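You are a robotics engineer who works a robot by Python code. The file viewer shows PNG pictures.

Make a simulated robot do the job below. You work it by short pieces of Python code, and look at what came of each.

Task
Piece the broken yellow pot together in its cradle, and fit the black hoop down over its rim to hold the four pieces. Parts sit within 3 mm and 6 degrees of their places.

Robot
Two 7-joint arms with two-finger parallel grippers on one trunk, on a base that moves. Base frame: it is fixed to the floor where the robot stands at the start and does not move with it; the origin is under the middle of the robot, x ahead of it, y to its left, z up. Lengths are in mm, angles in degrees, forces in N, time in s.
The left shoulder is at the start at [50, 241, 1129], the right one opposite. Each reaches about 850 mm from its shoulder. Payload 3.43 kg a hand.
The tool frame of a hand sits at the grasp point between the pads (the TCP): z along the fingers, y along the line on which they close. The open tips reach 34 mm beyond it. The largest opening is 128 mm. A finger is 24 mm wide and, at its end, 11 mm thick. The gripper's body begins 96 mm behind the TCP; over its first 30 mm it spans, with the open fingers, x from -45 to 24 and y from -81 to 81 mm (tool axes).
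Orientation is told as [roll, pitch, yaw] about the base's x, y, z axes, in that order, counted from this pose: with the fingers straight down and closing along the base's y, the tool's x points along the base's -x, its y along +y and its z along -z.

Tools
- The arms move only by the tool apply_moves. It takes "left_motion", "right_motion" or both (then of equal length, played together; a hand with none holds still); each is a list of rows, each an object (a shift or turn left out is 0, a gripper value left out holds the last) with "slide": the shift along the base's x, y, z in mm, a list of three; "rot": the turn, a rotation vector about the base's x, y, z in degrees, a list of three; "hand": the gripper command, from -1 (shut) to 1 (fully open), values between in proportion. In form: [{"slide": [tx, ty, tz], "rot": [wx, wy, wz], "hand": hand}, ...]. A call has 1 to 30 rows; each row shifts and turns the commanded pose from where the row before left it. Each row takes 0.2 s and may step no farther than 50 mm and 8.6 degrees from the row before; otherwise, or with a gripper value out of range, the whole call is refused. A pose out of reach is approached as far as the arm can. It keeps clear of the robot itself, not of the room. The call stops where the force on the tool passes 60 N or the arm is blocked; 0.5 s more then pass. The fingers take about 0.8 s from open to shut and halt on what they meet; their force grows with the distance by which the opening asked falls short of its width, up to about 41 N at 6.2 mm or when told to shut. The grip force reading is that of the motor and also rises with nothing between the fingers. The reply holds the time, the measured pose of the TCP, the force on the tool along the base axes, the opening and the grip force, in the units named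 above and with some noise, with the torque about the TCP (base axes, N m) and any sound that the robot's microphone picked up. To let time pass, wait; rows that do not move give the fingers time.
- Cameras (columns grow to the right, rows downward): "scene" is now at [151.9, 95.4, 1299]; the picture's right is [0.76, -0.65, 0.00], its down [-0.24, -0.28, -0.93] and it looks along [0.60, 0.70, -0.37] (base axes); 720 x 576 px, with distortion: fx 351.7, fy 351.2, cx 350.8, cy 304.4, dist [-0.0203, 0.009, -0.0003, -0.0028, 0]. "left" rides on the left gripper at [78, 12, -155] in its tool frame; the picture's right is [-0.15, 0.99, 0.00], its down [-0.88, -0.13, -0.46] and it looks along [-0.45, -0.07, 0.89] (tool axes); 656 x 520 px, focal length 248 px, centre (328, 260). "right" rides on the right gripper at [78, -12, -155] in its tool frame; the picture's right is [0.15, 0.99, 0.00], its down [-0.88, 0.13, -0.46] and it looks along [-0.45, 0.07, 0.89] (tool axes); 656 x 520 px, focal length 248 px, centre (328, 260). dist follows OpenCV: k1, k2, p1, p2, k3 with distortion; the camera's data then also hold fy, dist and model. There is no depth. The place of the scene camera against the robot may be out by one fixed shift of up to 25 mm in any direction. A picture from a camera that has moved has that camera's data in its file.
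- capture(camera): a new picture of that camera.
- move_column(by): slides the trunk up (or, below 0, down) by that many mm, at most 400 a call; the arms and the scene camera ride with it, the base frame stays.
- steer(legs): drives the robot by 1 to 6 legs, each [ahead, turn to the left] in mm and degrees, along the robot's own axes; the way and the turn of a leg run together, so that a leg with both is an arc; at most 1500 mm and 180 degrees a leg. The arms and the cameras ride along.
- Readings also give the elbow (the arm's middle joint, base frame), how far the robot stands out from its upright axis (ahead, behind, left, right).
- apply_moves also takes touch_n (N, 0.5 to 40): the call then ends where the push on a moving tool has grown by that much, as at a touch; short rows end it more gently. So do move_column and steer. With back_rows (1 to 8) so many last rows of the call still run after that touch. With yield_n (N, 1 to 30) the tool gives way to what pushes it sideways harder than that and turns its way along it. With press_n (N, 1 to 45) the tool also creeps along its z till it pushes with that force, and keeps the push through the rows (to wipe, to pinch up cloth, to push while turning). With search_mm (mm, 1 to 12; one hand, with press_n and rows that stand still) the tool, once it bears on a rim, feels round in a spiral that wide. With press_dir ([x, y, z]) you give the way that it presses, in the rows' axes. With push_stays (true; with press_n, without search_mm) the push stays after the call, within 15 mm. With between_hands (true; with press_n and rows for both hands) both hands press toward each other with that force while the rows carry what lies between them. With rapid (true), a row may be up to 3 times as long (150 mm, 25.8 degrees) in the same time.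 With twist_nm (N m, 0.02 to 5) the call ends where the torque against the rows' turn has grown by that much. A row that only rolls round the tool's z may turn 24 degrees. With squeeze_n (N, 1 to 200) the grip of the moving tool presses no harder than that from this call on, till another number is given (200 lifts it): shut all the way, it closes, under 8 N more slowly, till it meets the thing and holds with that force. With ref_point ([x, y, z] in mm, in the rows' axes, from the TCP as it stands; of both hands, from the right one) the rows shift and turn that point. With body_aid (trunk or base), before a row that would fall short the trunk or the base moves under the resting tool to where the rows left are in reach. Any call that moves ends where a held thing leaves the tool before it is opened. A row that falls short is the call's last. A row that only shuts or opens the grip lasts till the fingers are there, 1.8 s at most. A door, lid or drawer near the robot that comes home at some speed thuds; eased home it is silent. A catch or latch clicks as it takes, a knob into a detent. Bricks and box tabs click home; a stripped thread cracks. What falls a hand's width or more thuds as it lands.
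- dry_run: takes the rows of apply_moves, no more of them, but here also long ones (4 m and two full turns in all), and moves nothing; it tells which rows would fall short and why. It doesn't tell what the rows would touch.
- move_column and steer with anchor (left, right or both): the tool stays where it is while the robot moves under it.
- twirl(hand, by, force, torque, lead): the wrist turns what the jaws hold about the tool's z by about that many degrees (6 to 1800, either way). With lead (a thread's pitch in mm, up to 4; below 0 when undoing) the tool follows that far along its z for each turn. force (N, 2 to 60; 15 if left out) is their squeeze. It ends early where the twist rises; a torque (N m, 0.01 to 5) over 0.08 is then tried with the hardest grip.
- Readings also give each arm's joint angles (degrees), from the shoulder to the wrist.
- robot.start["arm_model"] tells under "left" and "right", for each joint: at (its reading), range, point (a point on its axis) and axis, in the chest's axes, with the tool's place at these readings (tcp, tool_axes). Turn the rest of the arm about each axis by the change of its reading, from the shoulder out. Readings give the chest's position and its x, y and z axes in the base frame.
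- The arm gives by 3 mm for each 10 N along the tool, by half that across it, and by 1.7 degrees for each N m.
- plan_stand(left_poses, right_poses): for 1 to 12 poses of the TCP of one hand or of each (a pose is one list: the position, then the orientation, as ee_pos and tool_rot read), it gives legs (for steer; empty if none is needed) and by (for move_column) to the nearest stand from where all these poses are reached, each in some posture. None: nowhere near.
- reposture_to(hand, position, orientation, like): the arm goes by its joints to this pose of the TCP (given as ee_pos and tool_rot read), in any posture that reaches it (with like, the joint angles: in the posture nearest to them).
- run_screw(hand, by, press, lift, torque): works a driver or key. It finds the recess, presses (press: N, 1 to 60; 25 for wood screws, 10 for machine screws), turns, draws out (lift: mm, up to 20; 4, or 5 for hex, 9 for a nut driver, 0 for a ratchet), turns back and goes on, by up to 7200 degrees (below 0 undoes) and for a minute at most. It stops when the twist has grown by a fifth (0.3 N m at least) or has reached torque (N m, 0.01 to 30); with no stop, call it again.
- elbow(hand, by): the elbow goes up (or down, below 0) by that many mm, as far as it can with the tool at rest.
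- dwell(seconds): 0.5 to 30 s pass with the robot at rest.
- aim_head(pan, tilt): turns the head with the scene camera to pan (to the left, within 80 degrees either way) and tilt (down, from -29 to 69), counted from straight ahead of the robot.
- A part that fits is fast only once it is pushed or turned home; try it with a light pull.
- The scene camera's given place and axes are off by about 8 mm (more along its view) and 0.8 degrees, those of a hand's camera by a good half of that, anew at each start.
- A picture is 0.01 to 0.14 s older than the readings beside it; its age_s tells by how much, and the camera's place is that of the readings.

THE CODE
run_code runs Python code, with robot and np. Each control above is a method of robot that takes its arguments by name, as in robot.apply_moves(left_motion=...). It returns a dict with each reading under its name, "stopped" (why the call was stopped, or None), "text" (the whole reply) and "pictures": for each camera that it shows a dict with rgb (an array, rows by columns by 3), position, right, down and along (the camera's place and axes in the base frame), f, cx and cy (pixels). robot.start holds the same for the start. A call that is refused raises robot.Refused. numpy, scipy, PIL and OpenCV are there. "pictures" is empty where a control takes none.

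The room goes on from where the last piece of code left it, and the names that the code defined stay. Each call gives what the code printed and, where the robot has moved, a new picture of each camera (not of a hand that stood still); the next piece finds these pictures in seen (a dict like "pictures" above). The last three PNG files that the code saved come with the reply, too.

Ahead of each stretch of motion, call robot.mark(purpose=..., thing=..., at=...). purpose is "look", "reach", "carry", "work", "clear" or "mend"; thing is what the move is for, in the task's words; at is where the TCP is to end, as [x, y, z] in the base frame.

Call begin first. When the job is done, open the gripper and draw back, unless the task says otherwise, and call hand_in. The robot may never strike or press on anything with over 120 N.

Request:
begin()

```text
The code runs in /workdir/runs/start0.
t: 0.0
left_ee_pos: [359.6, 490.3, 1168.5]
left_tool_rot: [0.0, -0.1, 0.1]
left_contact_force: [-0.3, 0.1, 0.9]
left_ft_torque: [0.01, 0.01, 0.03]
left_width: 128.1
left_gripper_force: 0.2
left_joint angles: [-1.6, 124.8, 16.8, 83.1, 124.3, -106.2, 3.9]
left_elbow: [73.2, 489.8, 1311.0]
right_ee_pos: [303.6, 29.4, 1199.8]
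right_tool_rot: [0.0, 0.1, 0.0]
right_contact_force: [1.0, 0.0, 0.5]
right_ft_torque: [0.0, 0.0, 0.02]
right_width: 128.2
right_gripper_force: 0.2
right_joint angles: [121.8, 2.8, -66.1, 83.4, -57.9, 115.2, -85.1]
right_elbow: [311.6, -236.8, 1298.0]
trunk travel left (down, up): [-300.0, 101.0]
robot x, y, heading: [1.4, 1.7, -0.0]
stands out: [405.0, 280.0, 571.0, 302.0]
chest position: [-0.6, 0.4, 1127.7]
chest axes: [[1.0, 0.0, 0.0], [0.0, 1.0, 0.0], [0.0, 0.0, 1.0]]
head pan, tilt: [49.3, 21.9]
at 0 s; pictures: scene, right, left
```

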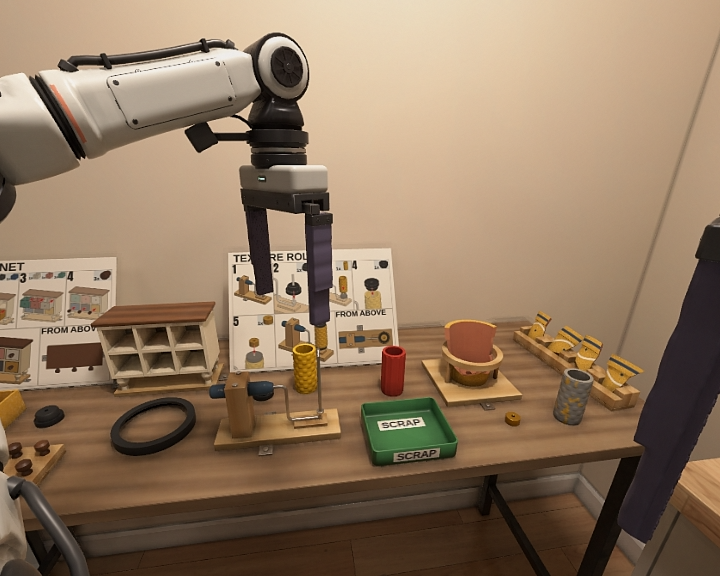

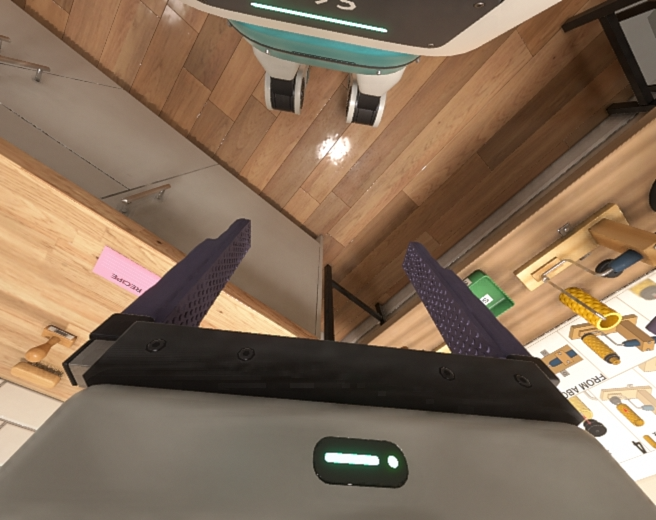

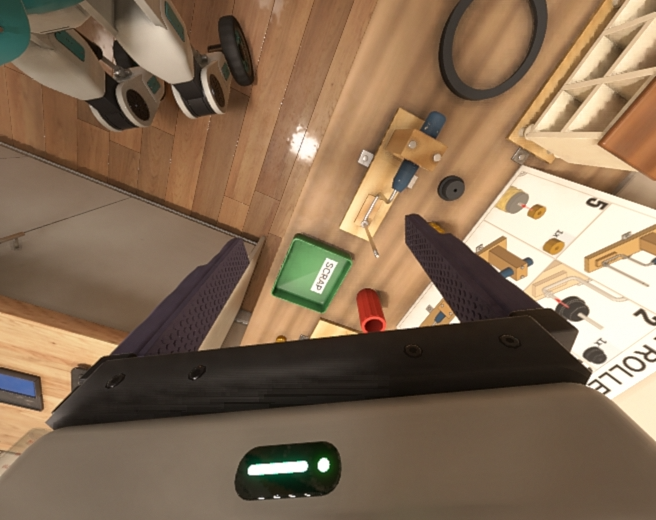

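```python
import numpy as np, cv2, os, json
from PIL import Image
S=robot.start
print(S.keys())
for k,v in S.items():
    if k not in('pictures','text'): print(k, v)
for k,p in S['pictures'].items():
    print(k,{a:b for a,b in p.items() if a!='rgb'})
def crop(rgb,box,s,name):
    im=Image.fromarray(rgb).crop(box); im=im.resize((int(im.width*s),int(im.height*s)),Image.BICUBIC); im.save(name)
crop(S['pictures']['scene']['rgb'],(400,290,660,450),5,'a.png')
crop(S['pictures']['scene']['rgb'],(0,230,420,480),3,'b.png')
print(os.listdir('.'))
```

```text
dict_keys(['stopped', 'text', 't', 'left_ee_pos', 'left_tool_rot', 'left_contact_force', 'left_ft_torque', 'left_width', 'left_gripper_force', 'left_joint angles', 'left_elbow', 'right_ee_pos', 'right_tool_rot', 'right_contact_force', 'right_ft_torque', 'right_width', 'right_gripper_force', 'right_joint angles', 'right_elbow', 'trunk travel left (down, up)', 'robot x, y, heading', 'stands out', 'chest position', 'chest axes', 'head pan, tilt', 'pictures', 'arm_model'])
stopped None
t 0.0
left_ee_pos [359.6, 490.3, 1168.5]
left_tool_rot [0.0, -0.1, 0.1]
left_contact_force [-0.3, 0.1, 0.9]
left_ft_torque [0.01, 0.01, 0.03]
left_width 128.1
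left_gripper_force 0.2
left_joint angles [-1.6, 124.8, 16.8, 83.1, 124.3, -106.2, 3.9]
left_elbow [73.2, 489.8, 1311.0]
right_ee_pos [303.6, 29.4, 1199.8]
right_tool_rot [0.0, 0.1, 0.0]
right_contact_force [1.0, 0.0, 0.5]
right_ft_torque [0.0, 0.0, 0.02]
right_width 128.2
right_gripper_force 0.2
right_joint angles [121.8, 2.8, -66.1, 83.4, -57.9, 115.2, -85.1]
right_elbow [311.6, -236.8, 1298.0]
trunk travel left (down, up) [-300.0, 101.0]
robot x, y, heading [1.4, 1.7, -0.0]
stands out [405.0, 280.0, 571.0, 302.0]
chest position [-0.6, 0.4, 1127.7]
chest axes [[1.0, 0.0, 0.0], [0.0, 1.0, 0.0], [0.0, 0.0, 1.0]]
head pan, tilt [49.3, 21.9]
arm_model {'left': {'at': [-1.59, 124.8, 16.82, 83.05, 124.26, -106.17, 3.87], 'range': [[-66.0, 170.0], [-23.0, 147.0], [-147.0, 147.0], [2.0, 144.0], [-164.0, 164.0], [-115.0, 115.0], [-172.0, 172.0]], 'point': [[50.0, 176.7, 0.0], [50.0, 241.1, 0.0], [51.5, 317.5, 53.1], [74.2, 492.4, 181.1], [164.1, 502.9, 218.6], [359.6, 489.7, 275.5], [359.6, 489.7, 220.5]], 'axis': [[0.0, -1.0, 0.0], [0.9996, 0.0, -0.0277], [-0.0158, -0.8211, -0.5705], [0.2676, 0.5463, -0.7937], [-0.9582, 0.0646, -0.2785], [-0.0673, -0.9977, -0.0001], [-0.0001, -0.0001, 1.0]], 'slides': [False, False, False, False, False, False, False], 'tcp': [359.6, 489.7, 39.5], 'tool_axes': [[-1.0, -0.0003, -0.0001], [-0.0003, 1.0, 0.0001], [0.0001, 0.0001, -1.0]]}, 'right': {'at': [121.84, 2.78, -66.12, 83.43, -57.86, 115.16, -85.08], 'range': [[-66.0, 170.0], [-23.0, 147.0], [-147.0, 147.0], [2.0, 144.0], [-164.0, 164.0], [-115.0, 115.0], [-172.0, 172.0]], 'point': [[50.0, -176.8, 0.0], [50.0, -241.2, 0.0], [128.9, -245.7, 49.0], [309.5, -237.9, 170.7], [319.3, -154.4, 221.1], [303.5, 29.6, 307.9], [303.5, 29.6, 252.9]], 'axis': [[0.0, -1.0, 0.0], [0.5276, 0.0, -0.8495], [0.8485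, -0.0484, 0.5269], [-0.4991, -0.4044, 0.7664], [-0.0777, 0.9018, 0.4252], [-0.9963, -0.0859, 0.0001], [-0.0001, 0.0, -1.0]], 'slides': [False, False, False, False, False, False, False], 'tcp': [303.5, 29.6, 71.9], 'tool_axes': [[-1.0, -0.0001, 0.0001], [-0.0001, 1.0, 0.0], [-0.0001, 0.0, -1.0]]}}
scene {'position': array([ 151.9,   95.4, 1299. ]), 'right': array([ 0.7586, -0.6516,  0.    ]), 'down': array([-0.2425, -0.2824, -0.9281]), 'along': array([ 0.6048,  0.7041, -0.3722]), 'f': 351.7, 'cx': 350.8, 'cy': 304.4, 'fy': 351.2, 'dist': array([-0.0203,  0.009 , -0.0003, -0.0028,  0.    ]), 'model': 'radial', 'age_s': 0.115}
right {'position': array([ 227.1,   16.8, 1355.7]), 'right': array([-0.1462,  0.9892,  0.0017]), 'down': array([0.8802, 0.1293, 0.4565]), 'along': array([ 0.4513,  0.0683, -0.8898]), 'f': 248.3, 'cx': 328.0, 'cy': 260.0, 'age_s': 0.111}
left {'position': array([ 282.1,  500.6, 1323.5]), 'right': array([1.467e-01, 9.892e-01, 7.000e-04]), 'down': array([ 0.8811, -0.131 ,  0.4544]), 'along': array([ 0.4496, -0.0661, -0.8908]), 'f': 248.3, 'cx': 328.0, 'cy': 260.0, 'age_s': 0.118}
['now.json', '.link', '.new', 'a.png', '.mark', '.shown', 'printed.txt', 'pics', 'b.png']
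at 0 s; pictures: a.png, b.png
```

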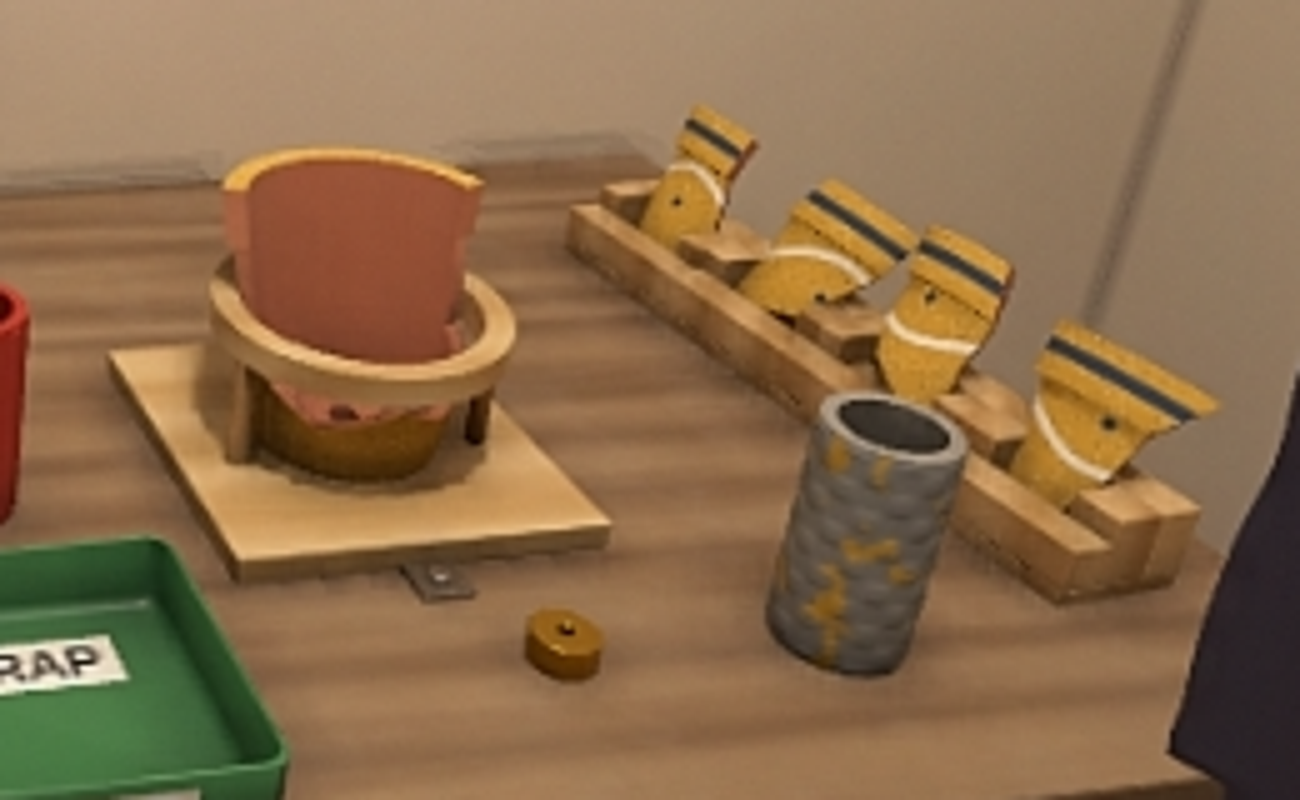

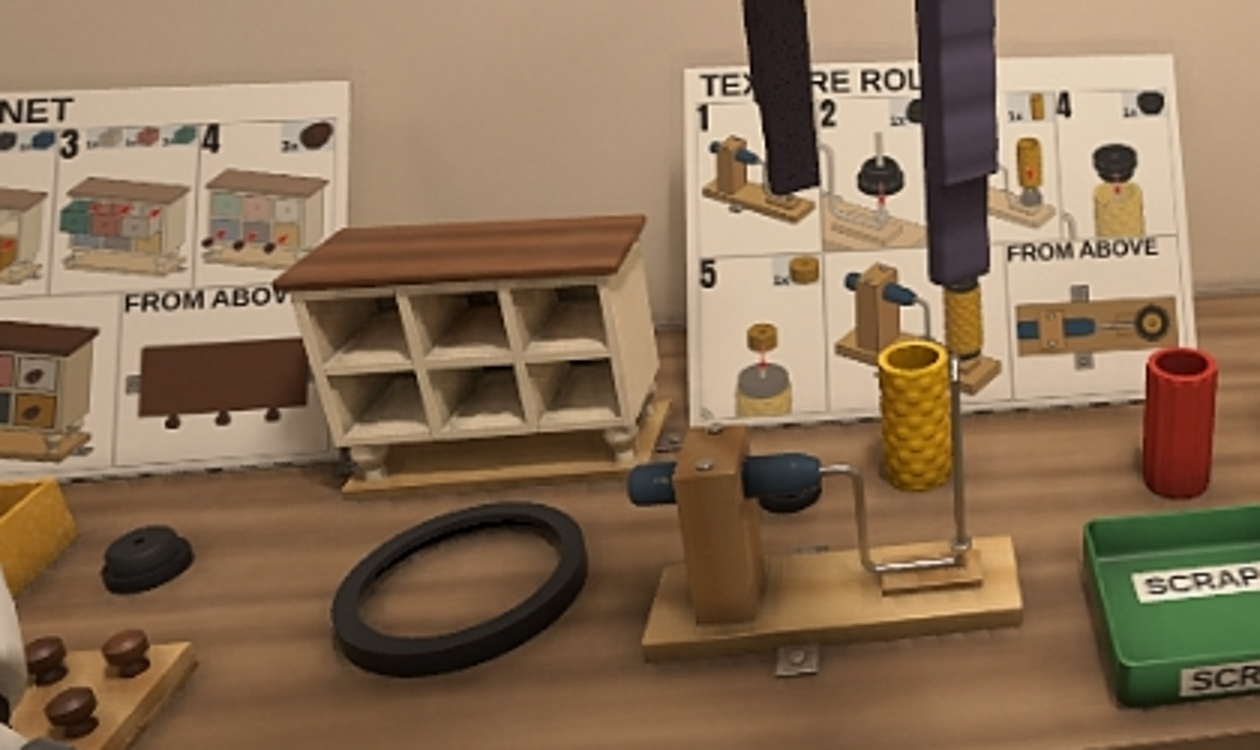

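```python
from scipy.spatial.transform import Rotation as Rot
def ray(p,u,v):
    fx=p['f']; fy=p.get('fy',fx)
    if 'dist' in p and p['dist'] is not None:
        K=np.array([[fx,0,p['cx']],[0,fy,p['cy']],[0,0,1.]])
        x,y=cv2.undistortPoints(np.array([[[u,v]]],float),K,np.array(p['dist'],float))[0,0]
    else: x,y=(u-p['cx'])/fx,(v-p['cy'])/fy
    d=np.array(p['along'])+x*np.array(p['right'])+y*np.array(p['down'])
    return np.array(p['position'],float),d/np.linalg.norm(d)
def onz(p,u,v,z):
    o,d=ray(p,u,v); return o+d*(z-o[2])/d[2]
def proj(p,X):
    X=np.atleast_2d(X)-np.array(p['position'])
    c=np.stack([X@np.array(p['right']),X@np.array(p['down']),X@np.array(p['along'])],1)
    x=c[:,0]/c[:,2]; y=c[:,1]/c[:,2]
    if 'dist' in p and p['dist'] is not None:
        k1,k2,p1,p2,k3=p['dist']; r2=x*x+y*y; f=1+k1*r2+k2*r2**2+k3*r2**3
        x,y=x*f+2*p1*x*y+p2*(r2+2*x*x), y*f+p1*(r2+2*y*y)+2*p2*x*y
    return np.stack([p['f']*x+p['cx'],p.get('fy',p['f'])*y+p['cy']],1)
def tri(*obs):
    A=np.zeros((3,3));b=np.zeros(3);rs=[]
    for p,u,v in obs:
        o,d=ray(p,u,v);M=np.eye(3)-np.outer(d,d);A+=M;b+=M@o;rs.append((o,M))
    X=np.linalg.solve(A,b)
    return X.round(1),[round(float(np.linalg.norm(M@(X-o))),1) for o,M in rs]
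np.set_printoptions(suppress=True,precision=2,linewidth=160)
P0=S['pictures']; sc,L,R=P0['scene'],P0['left'],P0['right']
print('screw',tri((sc,265.5,449.5),(L,365.5,157.5),(R,564,229)))
print('brass',tri((sc,513,416),(L,281,339)))
print('hoop',tri((sc,153,422),(L,494,40)))
print('redtop',tri((sc,393.5,350),(L,373,325)))
print('board corner',tri((sc,340,431),(L,340,228),(R,515,272)))
for z in (740,760):
  print(z)
  for n,(u,v) in dict(b1=(447,403),b2=(522,394),b3=(422,361),potbase=(470,378),r1=(514,338),r2=(612,410),r3=(639,406),tc=(645,445),tl=(0,530),tback=(525,318),grey=(568,417),hoop=(153,427)).items():
    print(n,onz(sc,u,v,z))
crop(L['rgb'],(200,0,656,380),2.5,'a.png')
```

```text
screw (array([339.4, 559.3, 835.1]), [11.1, 9.0, 3.1])
brass (array([743.4, 306.7, 841.7]), [6.2, 6.2])
hoop (array([206.2, 760.9, 839.2]), [12.0, 12.0])
redtop (array([652.1, 540.6, 924.5]), [3.5, 3.5])
board corner (array([458.3, 496.9, 846.3]), [10.1, 4.6, 5.8])
740
b1 [808.91 487.82 740.  ]
b2 [989.34 379.92 740.  ]
b3 [922.38 658.59 740.  ]
potbase [951.87 511.24 740.  ]
r1 [1285.66  545.84  740.  ]
r2 [1093.18  202.82  740.  ]
r3 [1162.71  162.49  740.  ]
tc [1011.13  120.41  740.  ]
tl [-26.23 769.66 740.  ]
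tback [1485.34  598.28  740.  ]
grey [982.99 265.09 740.  ]
hoop [225.79 874.4  740.  ]
760
b1 [785.4  473.78 760.  ]
b2 [959.37 369.74 760.  ]
b3 [894.81 638.44 760.  ]
potbase [923.25 496.36 760.  ]
r1 [1245.09  529.72  760.  ]
r2 [1059.5   198.98  760.  ]
r3 [1126.54  160.09  760.  ]
tc [980.39 119.52 760.  ]
tl [-19.85 745.53 760.  ]
tback [1437.63  580.29  760.  ]
grey [953.25 259.02 760.  ]
hoop [223.15 846.53 760.  ]
at 0 s; pictures: a.png
```

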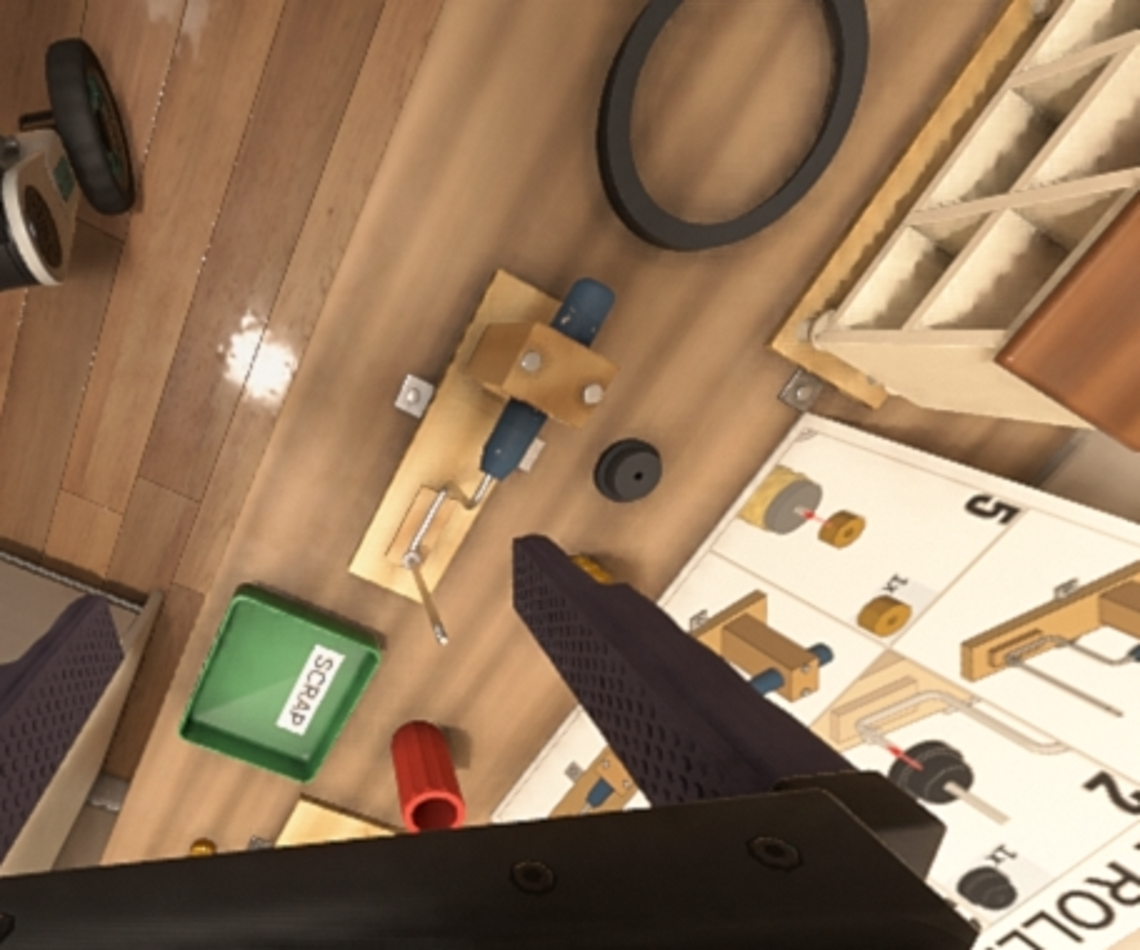

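```python
def topview(p,z,xr,yr,s=1.0,grid=100):
    xs=np.arange(xr[1],xr[0],-1/s); ys=np.arange(yr[1],yr[0],-1/s)
    Y,X=np.meshgrid(ys,xs)
    W=np.stack([X.ravel(),Y.ravel(),np.full(X.size,z)],1)
    uv=proj(p,W).astype(np.float32)
    dep=(W-np.array(p['position']))@np.array(p['along'])
    dd=W-np.array(p['position']); cs=dep/np.linalg.norm(dd,axis=1)
    uv[cs<0.35]=-10
    im=cv2.remap(np.ascontiguousarray(p['rgb']),uv[:,0].reshape(X.shape),uv[:,1].reshape(X.shape),cv2.INTER_CUBIC)
    if grid:
        for x in range(int(np.ceil(xr[0]/grid))*grid,int(xr[1]),grid):
            r=int((xr[1]-x)*s); cv2.line(im,(0,r),(12,r),(0,255,255),1); cv2.putText(im,str(x),(14,r+4),0,0.4,(0,255,255),1)
            for y in range(int(np.ceil(yr[0]/grid))*grid,int(yr[1]),grid):
                c=int((yr[1]-y)*s); cv2.drawMarker(im,(c,r),(0,255,255),0,5)
        for y in range(int(np.ceil(yr[0]/grid))*grid,int(yr[1]),grid):
            c=int((yr[1]-y)*s); cv2.putText(im,str(y),(c-12,12),0,0.4,(0,255,255),1)
    return im
Image.fromarray(topview(sc,830,(-200,1300),(-300,1200),0.7)).save('a.png')
Image.fromarray(topview(R,0,(-500,1500),(-900,1100),0.5)).save('b.png')
Image.fromarray(topview(R,870,(-300,1200),(-700,800),0.6)).save('c.png')
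```

```text
at 0 s; pictures: a.png, b.png, c.png
```

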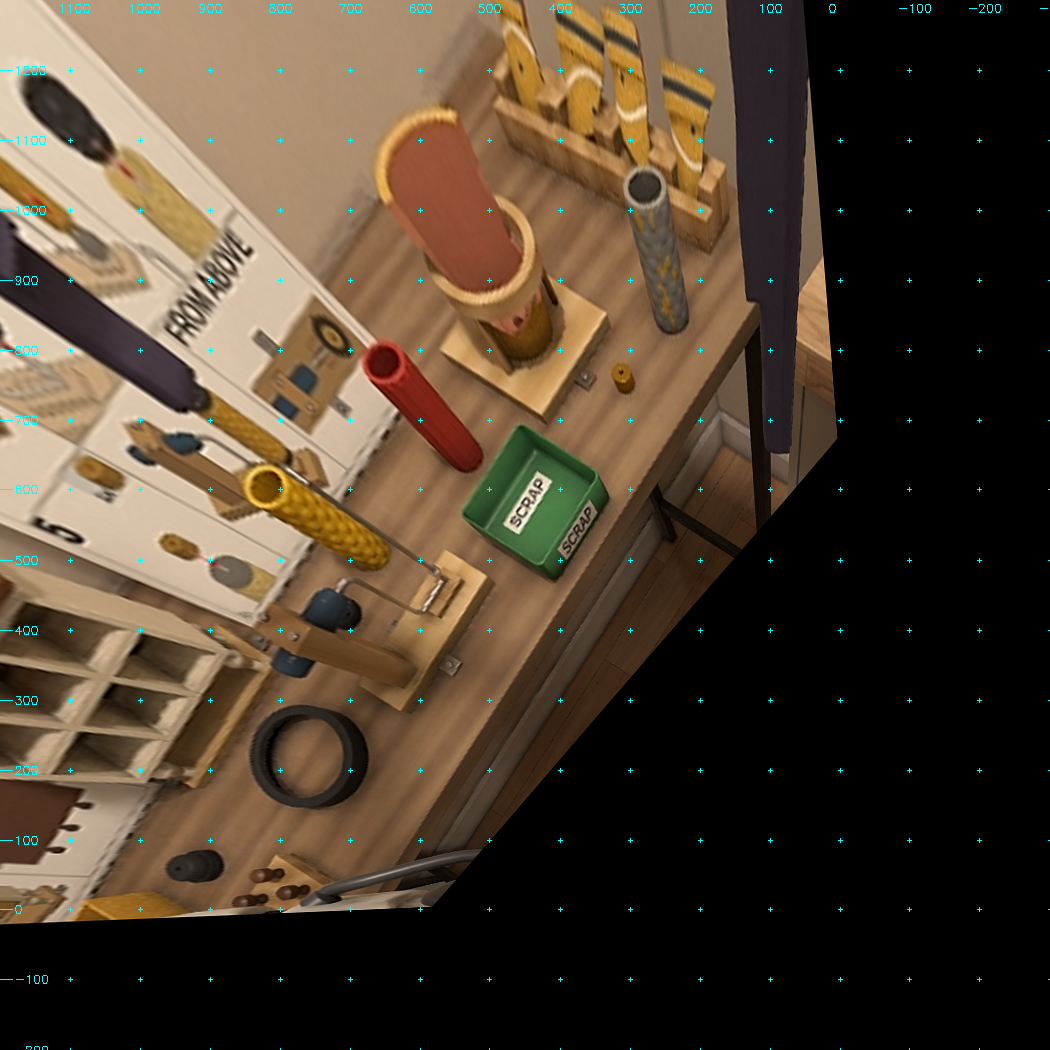

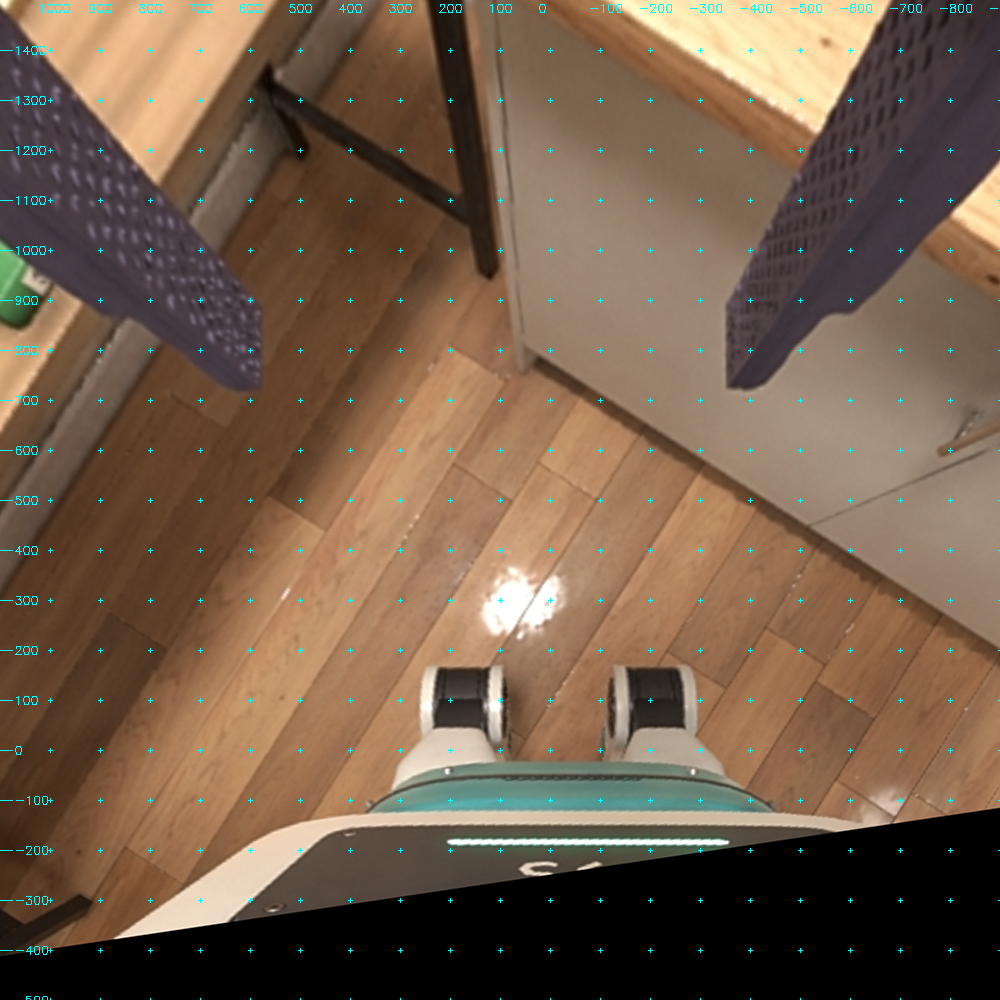

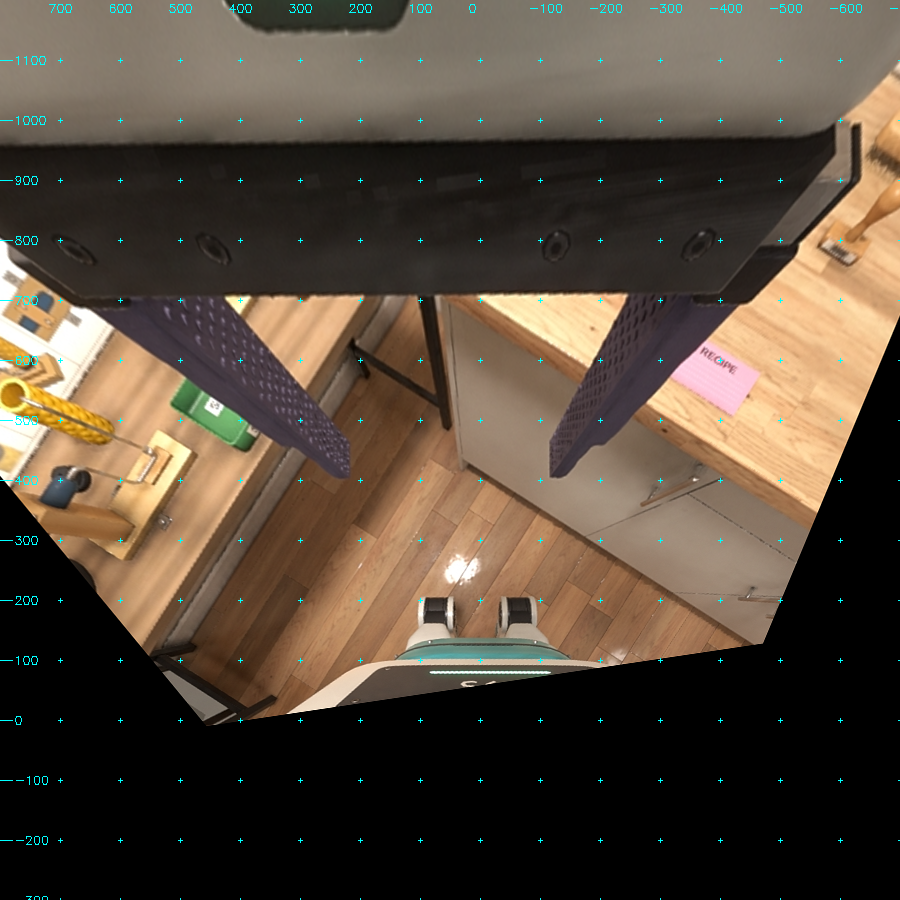

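```python
crop(L['rgb'],(0,0,330,200),4,'a.png')
crop(R['rgb'],(150,0,656,200),2.5,'b.png')
for z in (0,50,100,150,200):
    print(z,onz(L,228,17,z),onz(L,245,86,z),onz(L,238,50,z))
print('knee L',tri((L,203,112),(R,365,124)))
print('knee R',tri((L,125,127),(R,285,112)))
print('counter corner',tri((L,262,238),(R,322,238)))
print('counter floor', onz(L,262,238,0),onz(R,322,238,0), onz(L,0,140,0))
print('card/handle')
for z in (800,850,900):
    print(z,onz(R,0,140,z),onz(R,325,345,z),onz(L,0,297,z),onz(L,140,345,z),onz(sc,688,462,z),onz(sc,720,455,z))
```

```text
0 [-185.34  167.41    0.  ] [ 44.77 166.88   0.  ] [-79.83 174.9    0.  ]
50 [-167.68  179.99   50.  ] [ 53.73 179.49  50.  ] [-66.16 187.2   50.  ]
100 [-150.02  192.58  100.  ] [ 62.7 192.1 100. ] [-52.48 199.51 100.  ]
150 [-132.36  205.17  150.  ] [ 71.67 204.7  150.  ] [-38.81 211.81 150.  ]
200 [-114.7   217.76  200.  ] [ 80.63 217.31 200.  ] [-25.14 224.12 200.  ]
knee L (array([177.4, 133.4, 448. ]), [7.9, 7.9])
knee R (array([ 180.8, -122.9,  446. ]), [8.8, 8.8])
counter corner (array([746.7,  64. ,  49.1]), [9.0, 9.0])
counter floor [754.71  49.46   0.  ] [776.27  64.8    0.  ] [   79.63 -1058.91     0.  ]
card/handle
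800 [ 336.49 -632.91  800.  ] [798.58  93.02 800.  ] [ 528.03 -383.96  800.  ] [ 737.56 -111.22  800.  ] [926.79  56.06 800.  ] [993.96  19.8  800.  ]
850 [ 326.65 -574.45  850.  ] [747.16  86.16 850.  ] [ 504.54 -299.47  850.  ] [694.06 -52.79 850.  ] [849.14  60.01 850.  ] [909.59  27.38 850.  ]
900 [ 316.81 -515.99  900.  ] [695.74  79.3  900.  ] [ 481.05 -214.99  900.  ] [650.56   5.65 900.  ] [771.5   63.95 900.  ] [825.21  34.95 900.  ]
at 0 s; pictures: a.png, b.png
```

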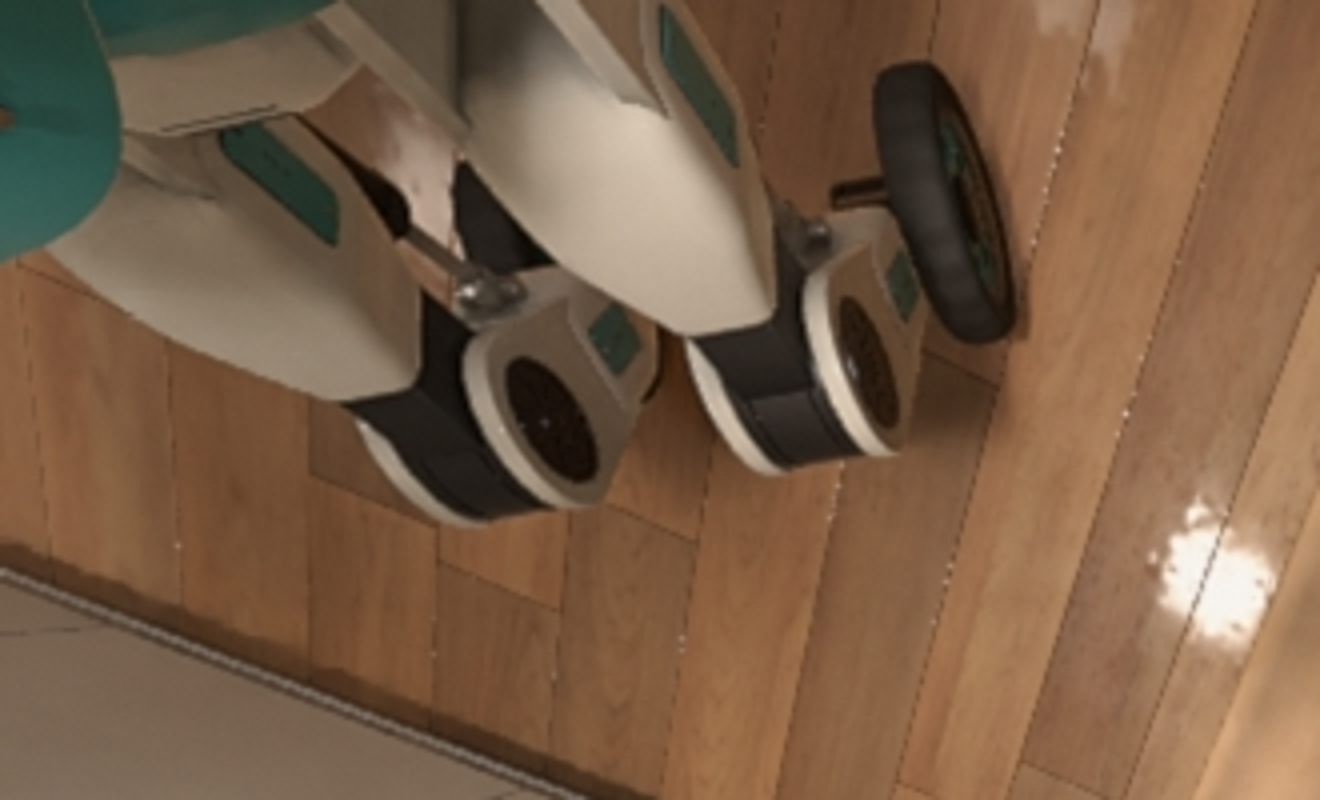

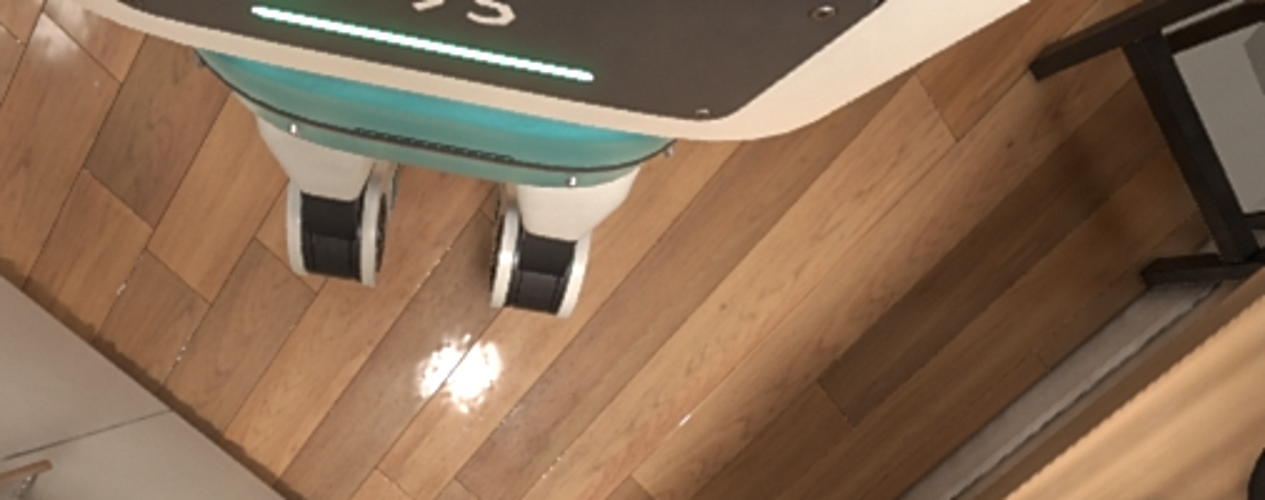

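```python
Image.fromarray(topview(L,830,(0,900),(100,1000),1)).save('a.png')
ang=np.radians(57.5); A_=np.array([np.cos(ang),np.sin(ang)]); L_=np.array([-np.sin(ang),np.cos(ang)])
def al(X): X=np.array(X); return np.array([X[:2]@A_,X[:2]@L_])
for uv in [(240,356),(268,268),(320,145),(378,5)]: print(al(onz(L,*uv,830)))
def sim(legs,x=0,y=0,h=0,n=8):
    out=[]
    for d,t in legs:
        for i in range(n):
            h+=np.radians(t)/n/2; x+=d/n*np.cos(h); y+=d/n*np.sin(h); h+=np.radians(t)/n/2; out.append((x,y,h))
    return out
from scipy.optimize import least_squares
tgt=350*A_-250*L_
def f(p):
    x,y,h=sim([(p[0],p[1]),(p[2],72.5-p[1])],1.4,1.7)[-1]; return [x-tgt[0],y-tgt[1],0.01*(p[0]-270)]
r=least_squares(f,[250,10,200]); print(r.x,tgt)
for x,y,h in sim([(r.x[0],r.x[1]),(r.x[2],72.5-r.x[1])],1.4,1.7):
    Rm=np.array([[np.cos(h),-np.sin(h)],[np.sin(h),np.cos(h)]]); c=np.array([x,y])
    print(al(c).round(),round(np.degrees(h)),'LH',al(c+Rm@[360,490]).round(),'RH',al(c+Rm@[304,29]).round(),'rear',al(c+Rm@[-280,-200]).round(),'knee',al(c+Rm@[180,-140]).round())
o,d=ray(sc,228,252); 
for a in (950,1000,1050): t=(a-o[:2]@A_)/(d[:2]@A_); print('poster',a,al(o+t*d),(o+t*d)[2])
```

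```text
[ 575.52 -571.71]
[ 560.75 -272.74]
[568.54   8.17]
[572.67 213.88]
[270.    14.8  188.06] [398.9  160.86]
[ 21. -28.] 2 LH [628. -49.] RH [ 216. -263.] rear [-302.   90.] knee [   7. -256.]
[ 40. -56.] 4 LH [648. -57.] RH [ 243. -284.] rear [-286.   52.] knee [  34. -284.]
[ 61. -83.] 6 LH [668. -64.] RH [ 271. -304.] rear [-269.   14.] knee [  61. -311.]
[  82. -109.] 7 LH [689. -71.] RH [ 299. -324.] rear [-251.  -23.] knee [  90. -337.]
[ 104. -135.] 9 LH [709. -77.] RH [ 328. -342.] rear [-232.  -59.] knee [ 119. -362.]
[ 127. -159.] 11 LH [730. -82.] RH [ 357. -360.] rear [-211.  -95.] knee [ 150. -386.]
[ 150. -184.] 13 LH [751. -87.] RH [ 387. -376.] rear [-189. -130.] knee [ 181. -410.]
[ 175. -207.] 15 LH [772. -91.] RH [ 418. -392.] rear [-167. -164.] knee [ 212. -432.]
[ 193. -222.] 22 LH [771. -32.] RH [ 458. -375.] rear [-151. -222.] knee [ 258. -440.]
[ 213. -234.] 29 LH [762.  27.] RH [ 495. -353.] rear [-128. -278.] knee [ 305. -443.]
[ 234. -244.] 36 LH [747.  84.] RH [ 529. -326.] rear [ -99. -330.] knee [ 352. -439.]
[ 257. -251.] 44 LH [724. 139.] RH [ 559. -296.] rear [ -63. -378.] knee [ 398. -430.]
[ 280. -255.] 51 LH [694. 190.] RH [ 585. -261.] rear [ -21. -421.] knee [ 443. -415.]
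[ 304. -256.] 58 LH [659. 237.] RH [ 607. -224.] rear [  26. -459.] knee [ 485. -395.]
[ 327. -255.] 65 LH [617. 280.] RH [ 624. -185.] rear [  77. -491.] knee [ 524. -369.]
[ 350. -250.] 73 LH [571. 316.] RH [ 636. -143.] rear [ 131. -516.] knee [ 560. -339.]
poster 950 [950.    81.62] 1119.0844753225144
poster 1000 [1000.     91.68] 1107.6674238512246
poster 1050 [1050.    101.74] 1096.2503723799346
at 0 s; pictures: a.png
```

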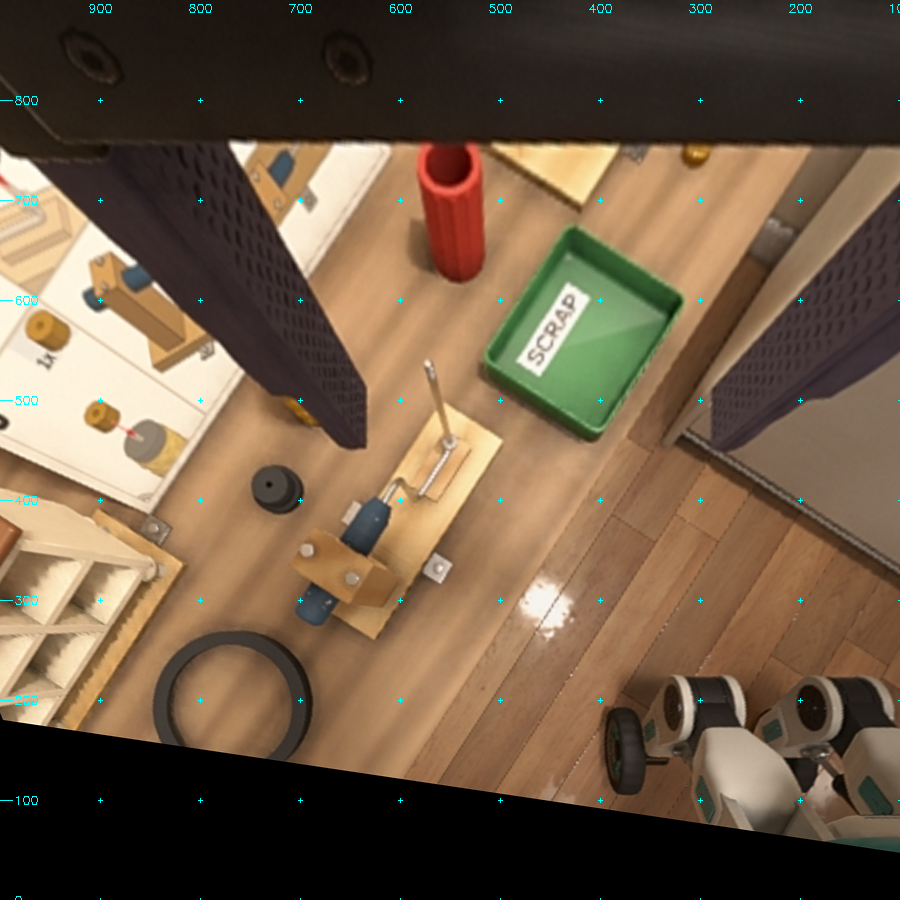

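```python
tgt=358*A_-255*L_
r=least_squares(f,[250,10,200]); print(r.x,tgt)
robot.mark(purpose="reach",thing="pot pieces in the rack",at=[470,460,1200])
o=robot.steer(legs=[[float(r.x[0]),float(r.x[1])],[float(r.x[2]),float(72.5-r.x[1])]])
print(o['text'])
o=robot.aim_head(pan=-48,tilt=42)
print(o['text'])
```

```text
[270.    13.99 198.78] [407.42 164.92]
t: 4.6
left_ee_pos: [46.2, 652.4, 1168.2]
left_tool_rot: [0.0, -0.1, 73.4]
left_contact_force: [-0.3, -0.6, -0.4]
left_ft_torque: [0.08, 0.01, 0.05]
left_width: 128.1
left_gripper_force: 0.1
left_joint angles: [-1.7, 124.8, 16.9, 83.0, 124.3, -106.1, 3.9]
left_elbow: [-40.1, 381.3, 1309.5]
right_ee_pos: [469.8, 467.1, 1201.5]
right_tool_rot: [0.0, 0.1, 73.5]
right_contact_force: [0.3, 1.1, 0.1]
right_ft_torque: [0.03, 0.02, 0.01]
right_width: 128.2
right_gripper_force: 0.1
right_joint angles: [121.8, 2.7, -66.1, 83.4, -57.9, 115.2, -85.1]
right_elbow: [726.9, 397.6, 1301.3]
trunk travel left (down, up): [-300.0, 101.0]
robot x, y, heading: [412.7, 166.4, 73.3]
stands out: [405.0, 280.0, 570.0, 302.0]
chest position: [412.0, 167.9, 1129.1]
chest axes: [[0.2867, 0.958, 0.0004], [-0.958, 0.2867, 0.0003], [0.0002, -0.0004, 1.0]]
head pan, tilt: [49.3, 21.8]
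t: 7.0
left_ee_pos: [45.9, 652.7, 1167.9]
left_tool_rot: [0.0, -0.1, 73.4]
left_contact_force: [-0.1, 0.3, 0.5]
left_ft_torque: [0.02, -0.01, -0.02]
left_width: 128.1
left_gripper_force: 0.0
left_joint angles: [-1.7, 124.8, 16.9, 83.0, 124.3, -106.1, 3.9]
left_elbow: [-40.1, 381.3, 1309.5]
right_ee_pos: [469.5, 467.8, 1199.7]
right_tool_rot: [0.0, 0.1, 73.5]
right_contact_force: [0.2, 0.5, -0.5]
right_ft_torque: [0.03, 0.01, -0.02]
right_width: 128.2
right_gripper_force: 0.0
right_joint angles: [121.8, 2.7, -66.1, 83.4, -57.9, 115.1, -85.1]
right_elbow: [726.9, 397.6, 1301.3]
trunk travel left (down, up): [-300.0, 101.0]
robot x, y, heading: [412.7, 166.5, 73.4]
stands out: [405.0, 280.0, 571.0, 302.0]
chest position: [411.9, 168.4, 1129.1]
chest axes: [[0.2864, 0.9581, 0.0], [-0.9581, 0.2864, 0.0], [0.0, 0.0, 1.0]]
head pan, tilt: [-48.0, 41.9]
at 7 s; pictures: scene, right, left
```

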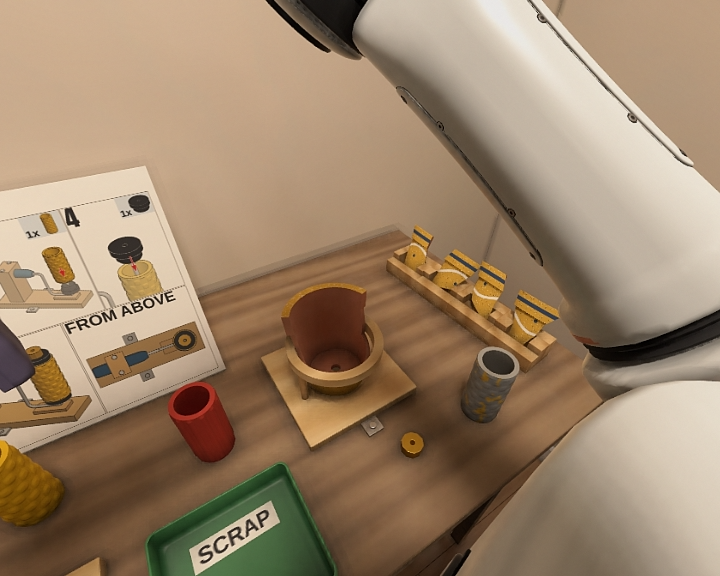

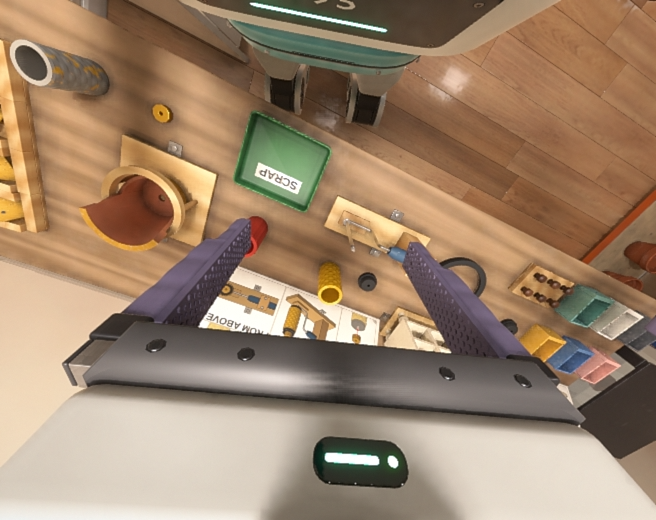

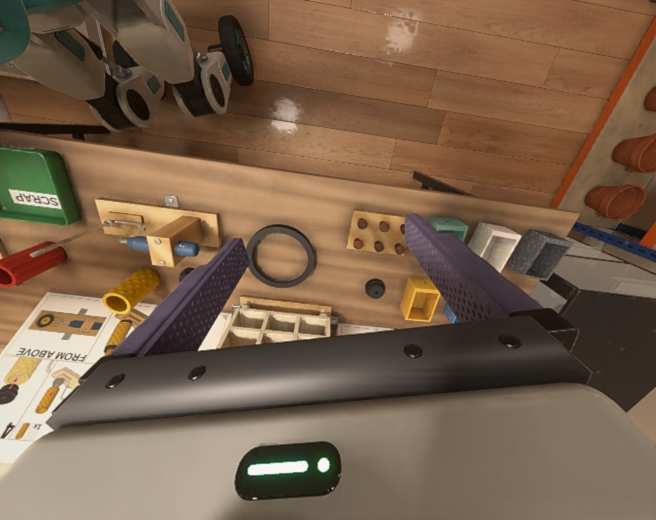

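```python
def cap(cam,n=6):
    ps=[]
    for i in range(n):
        o=robot.capture(camera=cam); ps.append(o['pictures'][cam])
    p=dict(ps[0]); p['rgb']=np.mean([q['rgb'].astype(float) for q in ps],0).round().astype(np.uint8)
    for k in('position','right','down','along'): p[k]=np.mean([q[k] for q in ps],0)
    p['o']={k:v for k,v in o.items() if k not in('pictures',)}
    p['spread']=np.std([q['position'] for q in ps],0)
    return p
V={}
V['s0']=sc;V['l0']=L;V['r0']=R
V['s1']=cap('scene');V['r1']=cap('right');V['l1']=cap('left')
for k in('s1','r1','l1'): print({a:b for a,b in V[k].items() if a not in('rgb','o')})
def zoom(p,box,s,name=None,step=10,gamma=1.0):
    im=Image.fromarray(p['rgb']).crop(box); im=np.array(im.resize((int(im.width*s),int(im.height*s)),Image.LANCZOS))
    if gamma!=1: im=(255*(im/255.)**gamma).astype(np.uint8)
    if step:
        for u in range(int(np.ceil(box[0]/step))*step,box[2],step):
            c=int((u-box[0]+.5)*s); cv2.line(im,(c,0),(c,6),(0,255,255),1); cv2.putText(im,str(u),(c-12,18),0,0.4,(0,255,255),1)
        for v in range(int(np.ceil(box[1]/step))*step,box[3],step):
            r=int((v-box[1]+.5)*s); cv2.line(im,(0,r),(6,r),(0,255,255),1); cv2.putText(im,str(v),(8,r+4),0,0.4,(0,255,255),1)
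    if name: Image.fromarray(im).save(name)
    return im
zoom(V['s1'],(380,215,570,380),6,'a.png')
zoom(V['s1'],(255,270,425,455),6,'b.png')
zoom(V['r1'],(0,30,230,270),5,'c.png')
```

```text
{'position': array([ 531.1,  282.5, 1257.3]), 'right': array([ 0.43, -0.9 ,  0.  ]), 'down': array([-0.6 , -0.29, -0.74]), 'along': array([ 0.67,  0.32, -0.67]), 'f': 351.7, 'cx': 350.8, 'cy': 304.4, 'fy': 351.2, 'dist': array([-0.02,  0.01, -0.  , -0.  ,  0.  ]), 'model': 'radial', 'age_s': 0.105, 'spread': array([0., 0., 0.])}
{'position': array([ 458.6,  388.9, 1355.6]), 'right': array([-0.99,  0.14,  0.  ]), 'down': array([0.13, 0.88, 0.46]), 'along': array([ 0.07,  0.45, -0.89]), 'f': 248.3, 'cx': 328.0, 'cy': 260.0, 'age_s': 0.1, 'spread': array([0., 0., 0.])}
{'position': array([  12.8,  583.4, 1323.3]), 'right': array([-0.91,  0.42, -0.  ]), 'down': array([0.38, 0.81, 0.46]), 'along': array([ 0.19,  0.41, -0.89]), 'f': 248.3, 'cx': 328.0, 'cy': 260.0, 'age_s': 0.107, 'spread': array([0., 0., 0.])}
at 7 s; pictures: a.png, b.png, c.png
```

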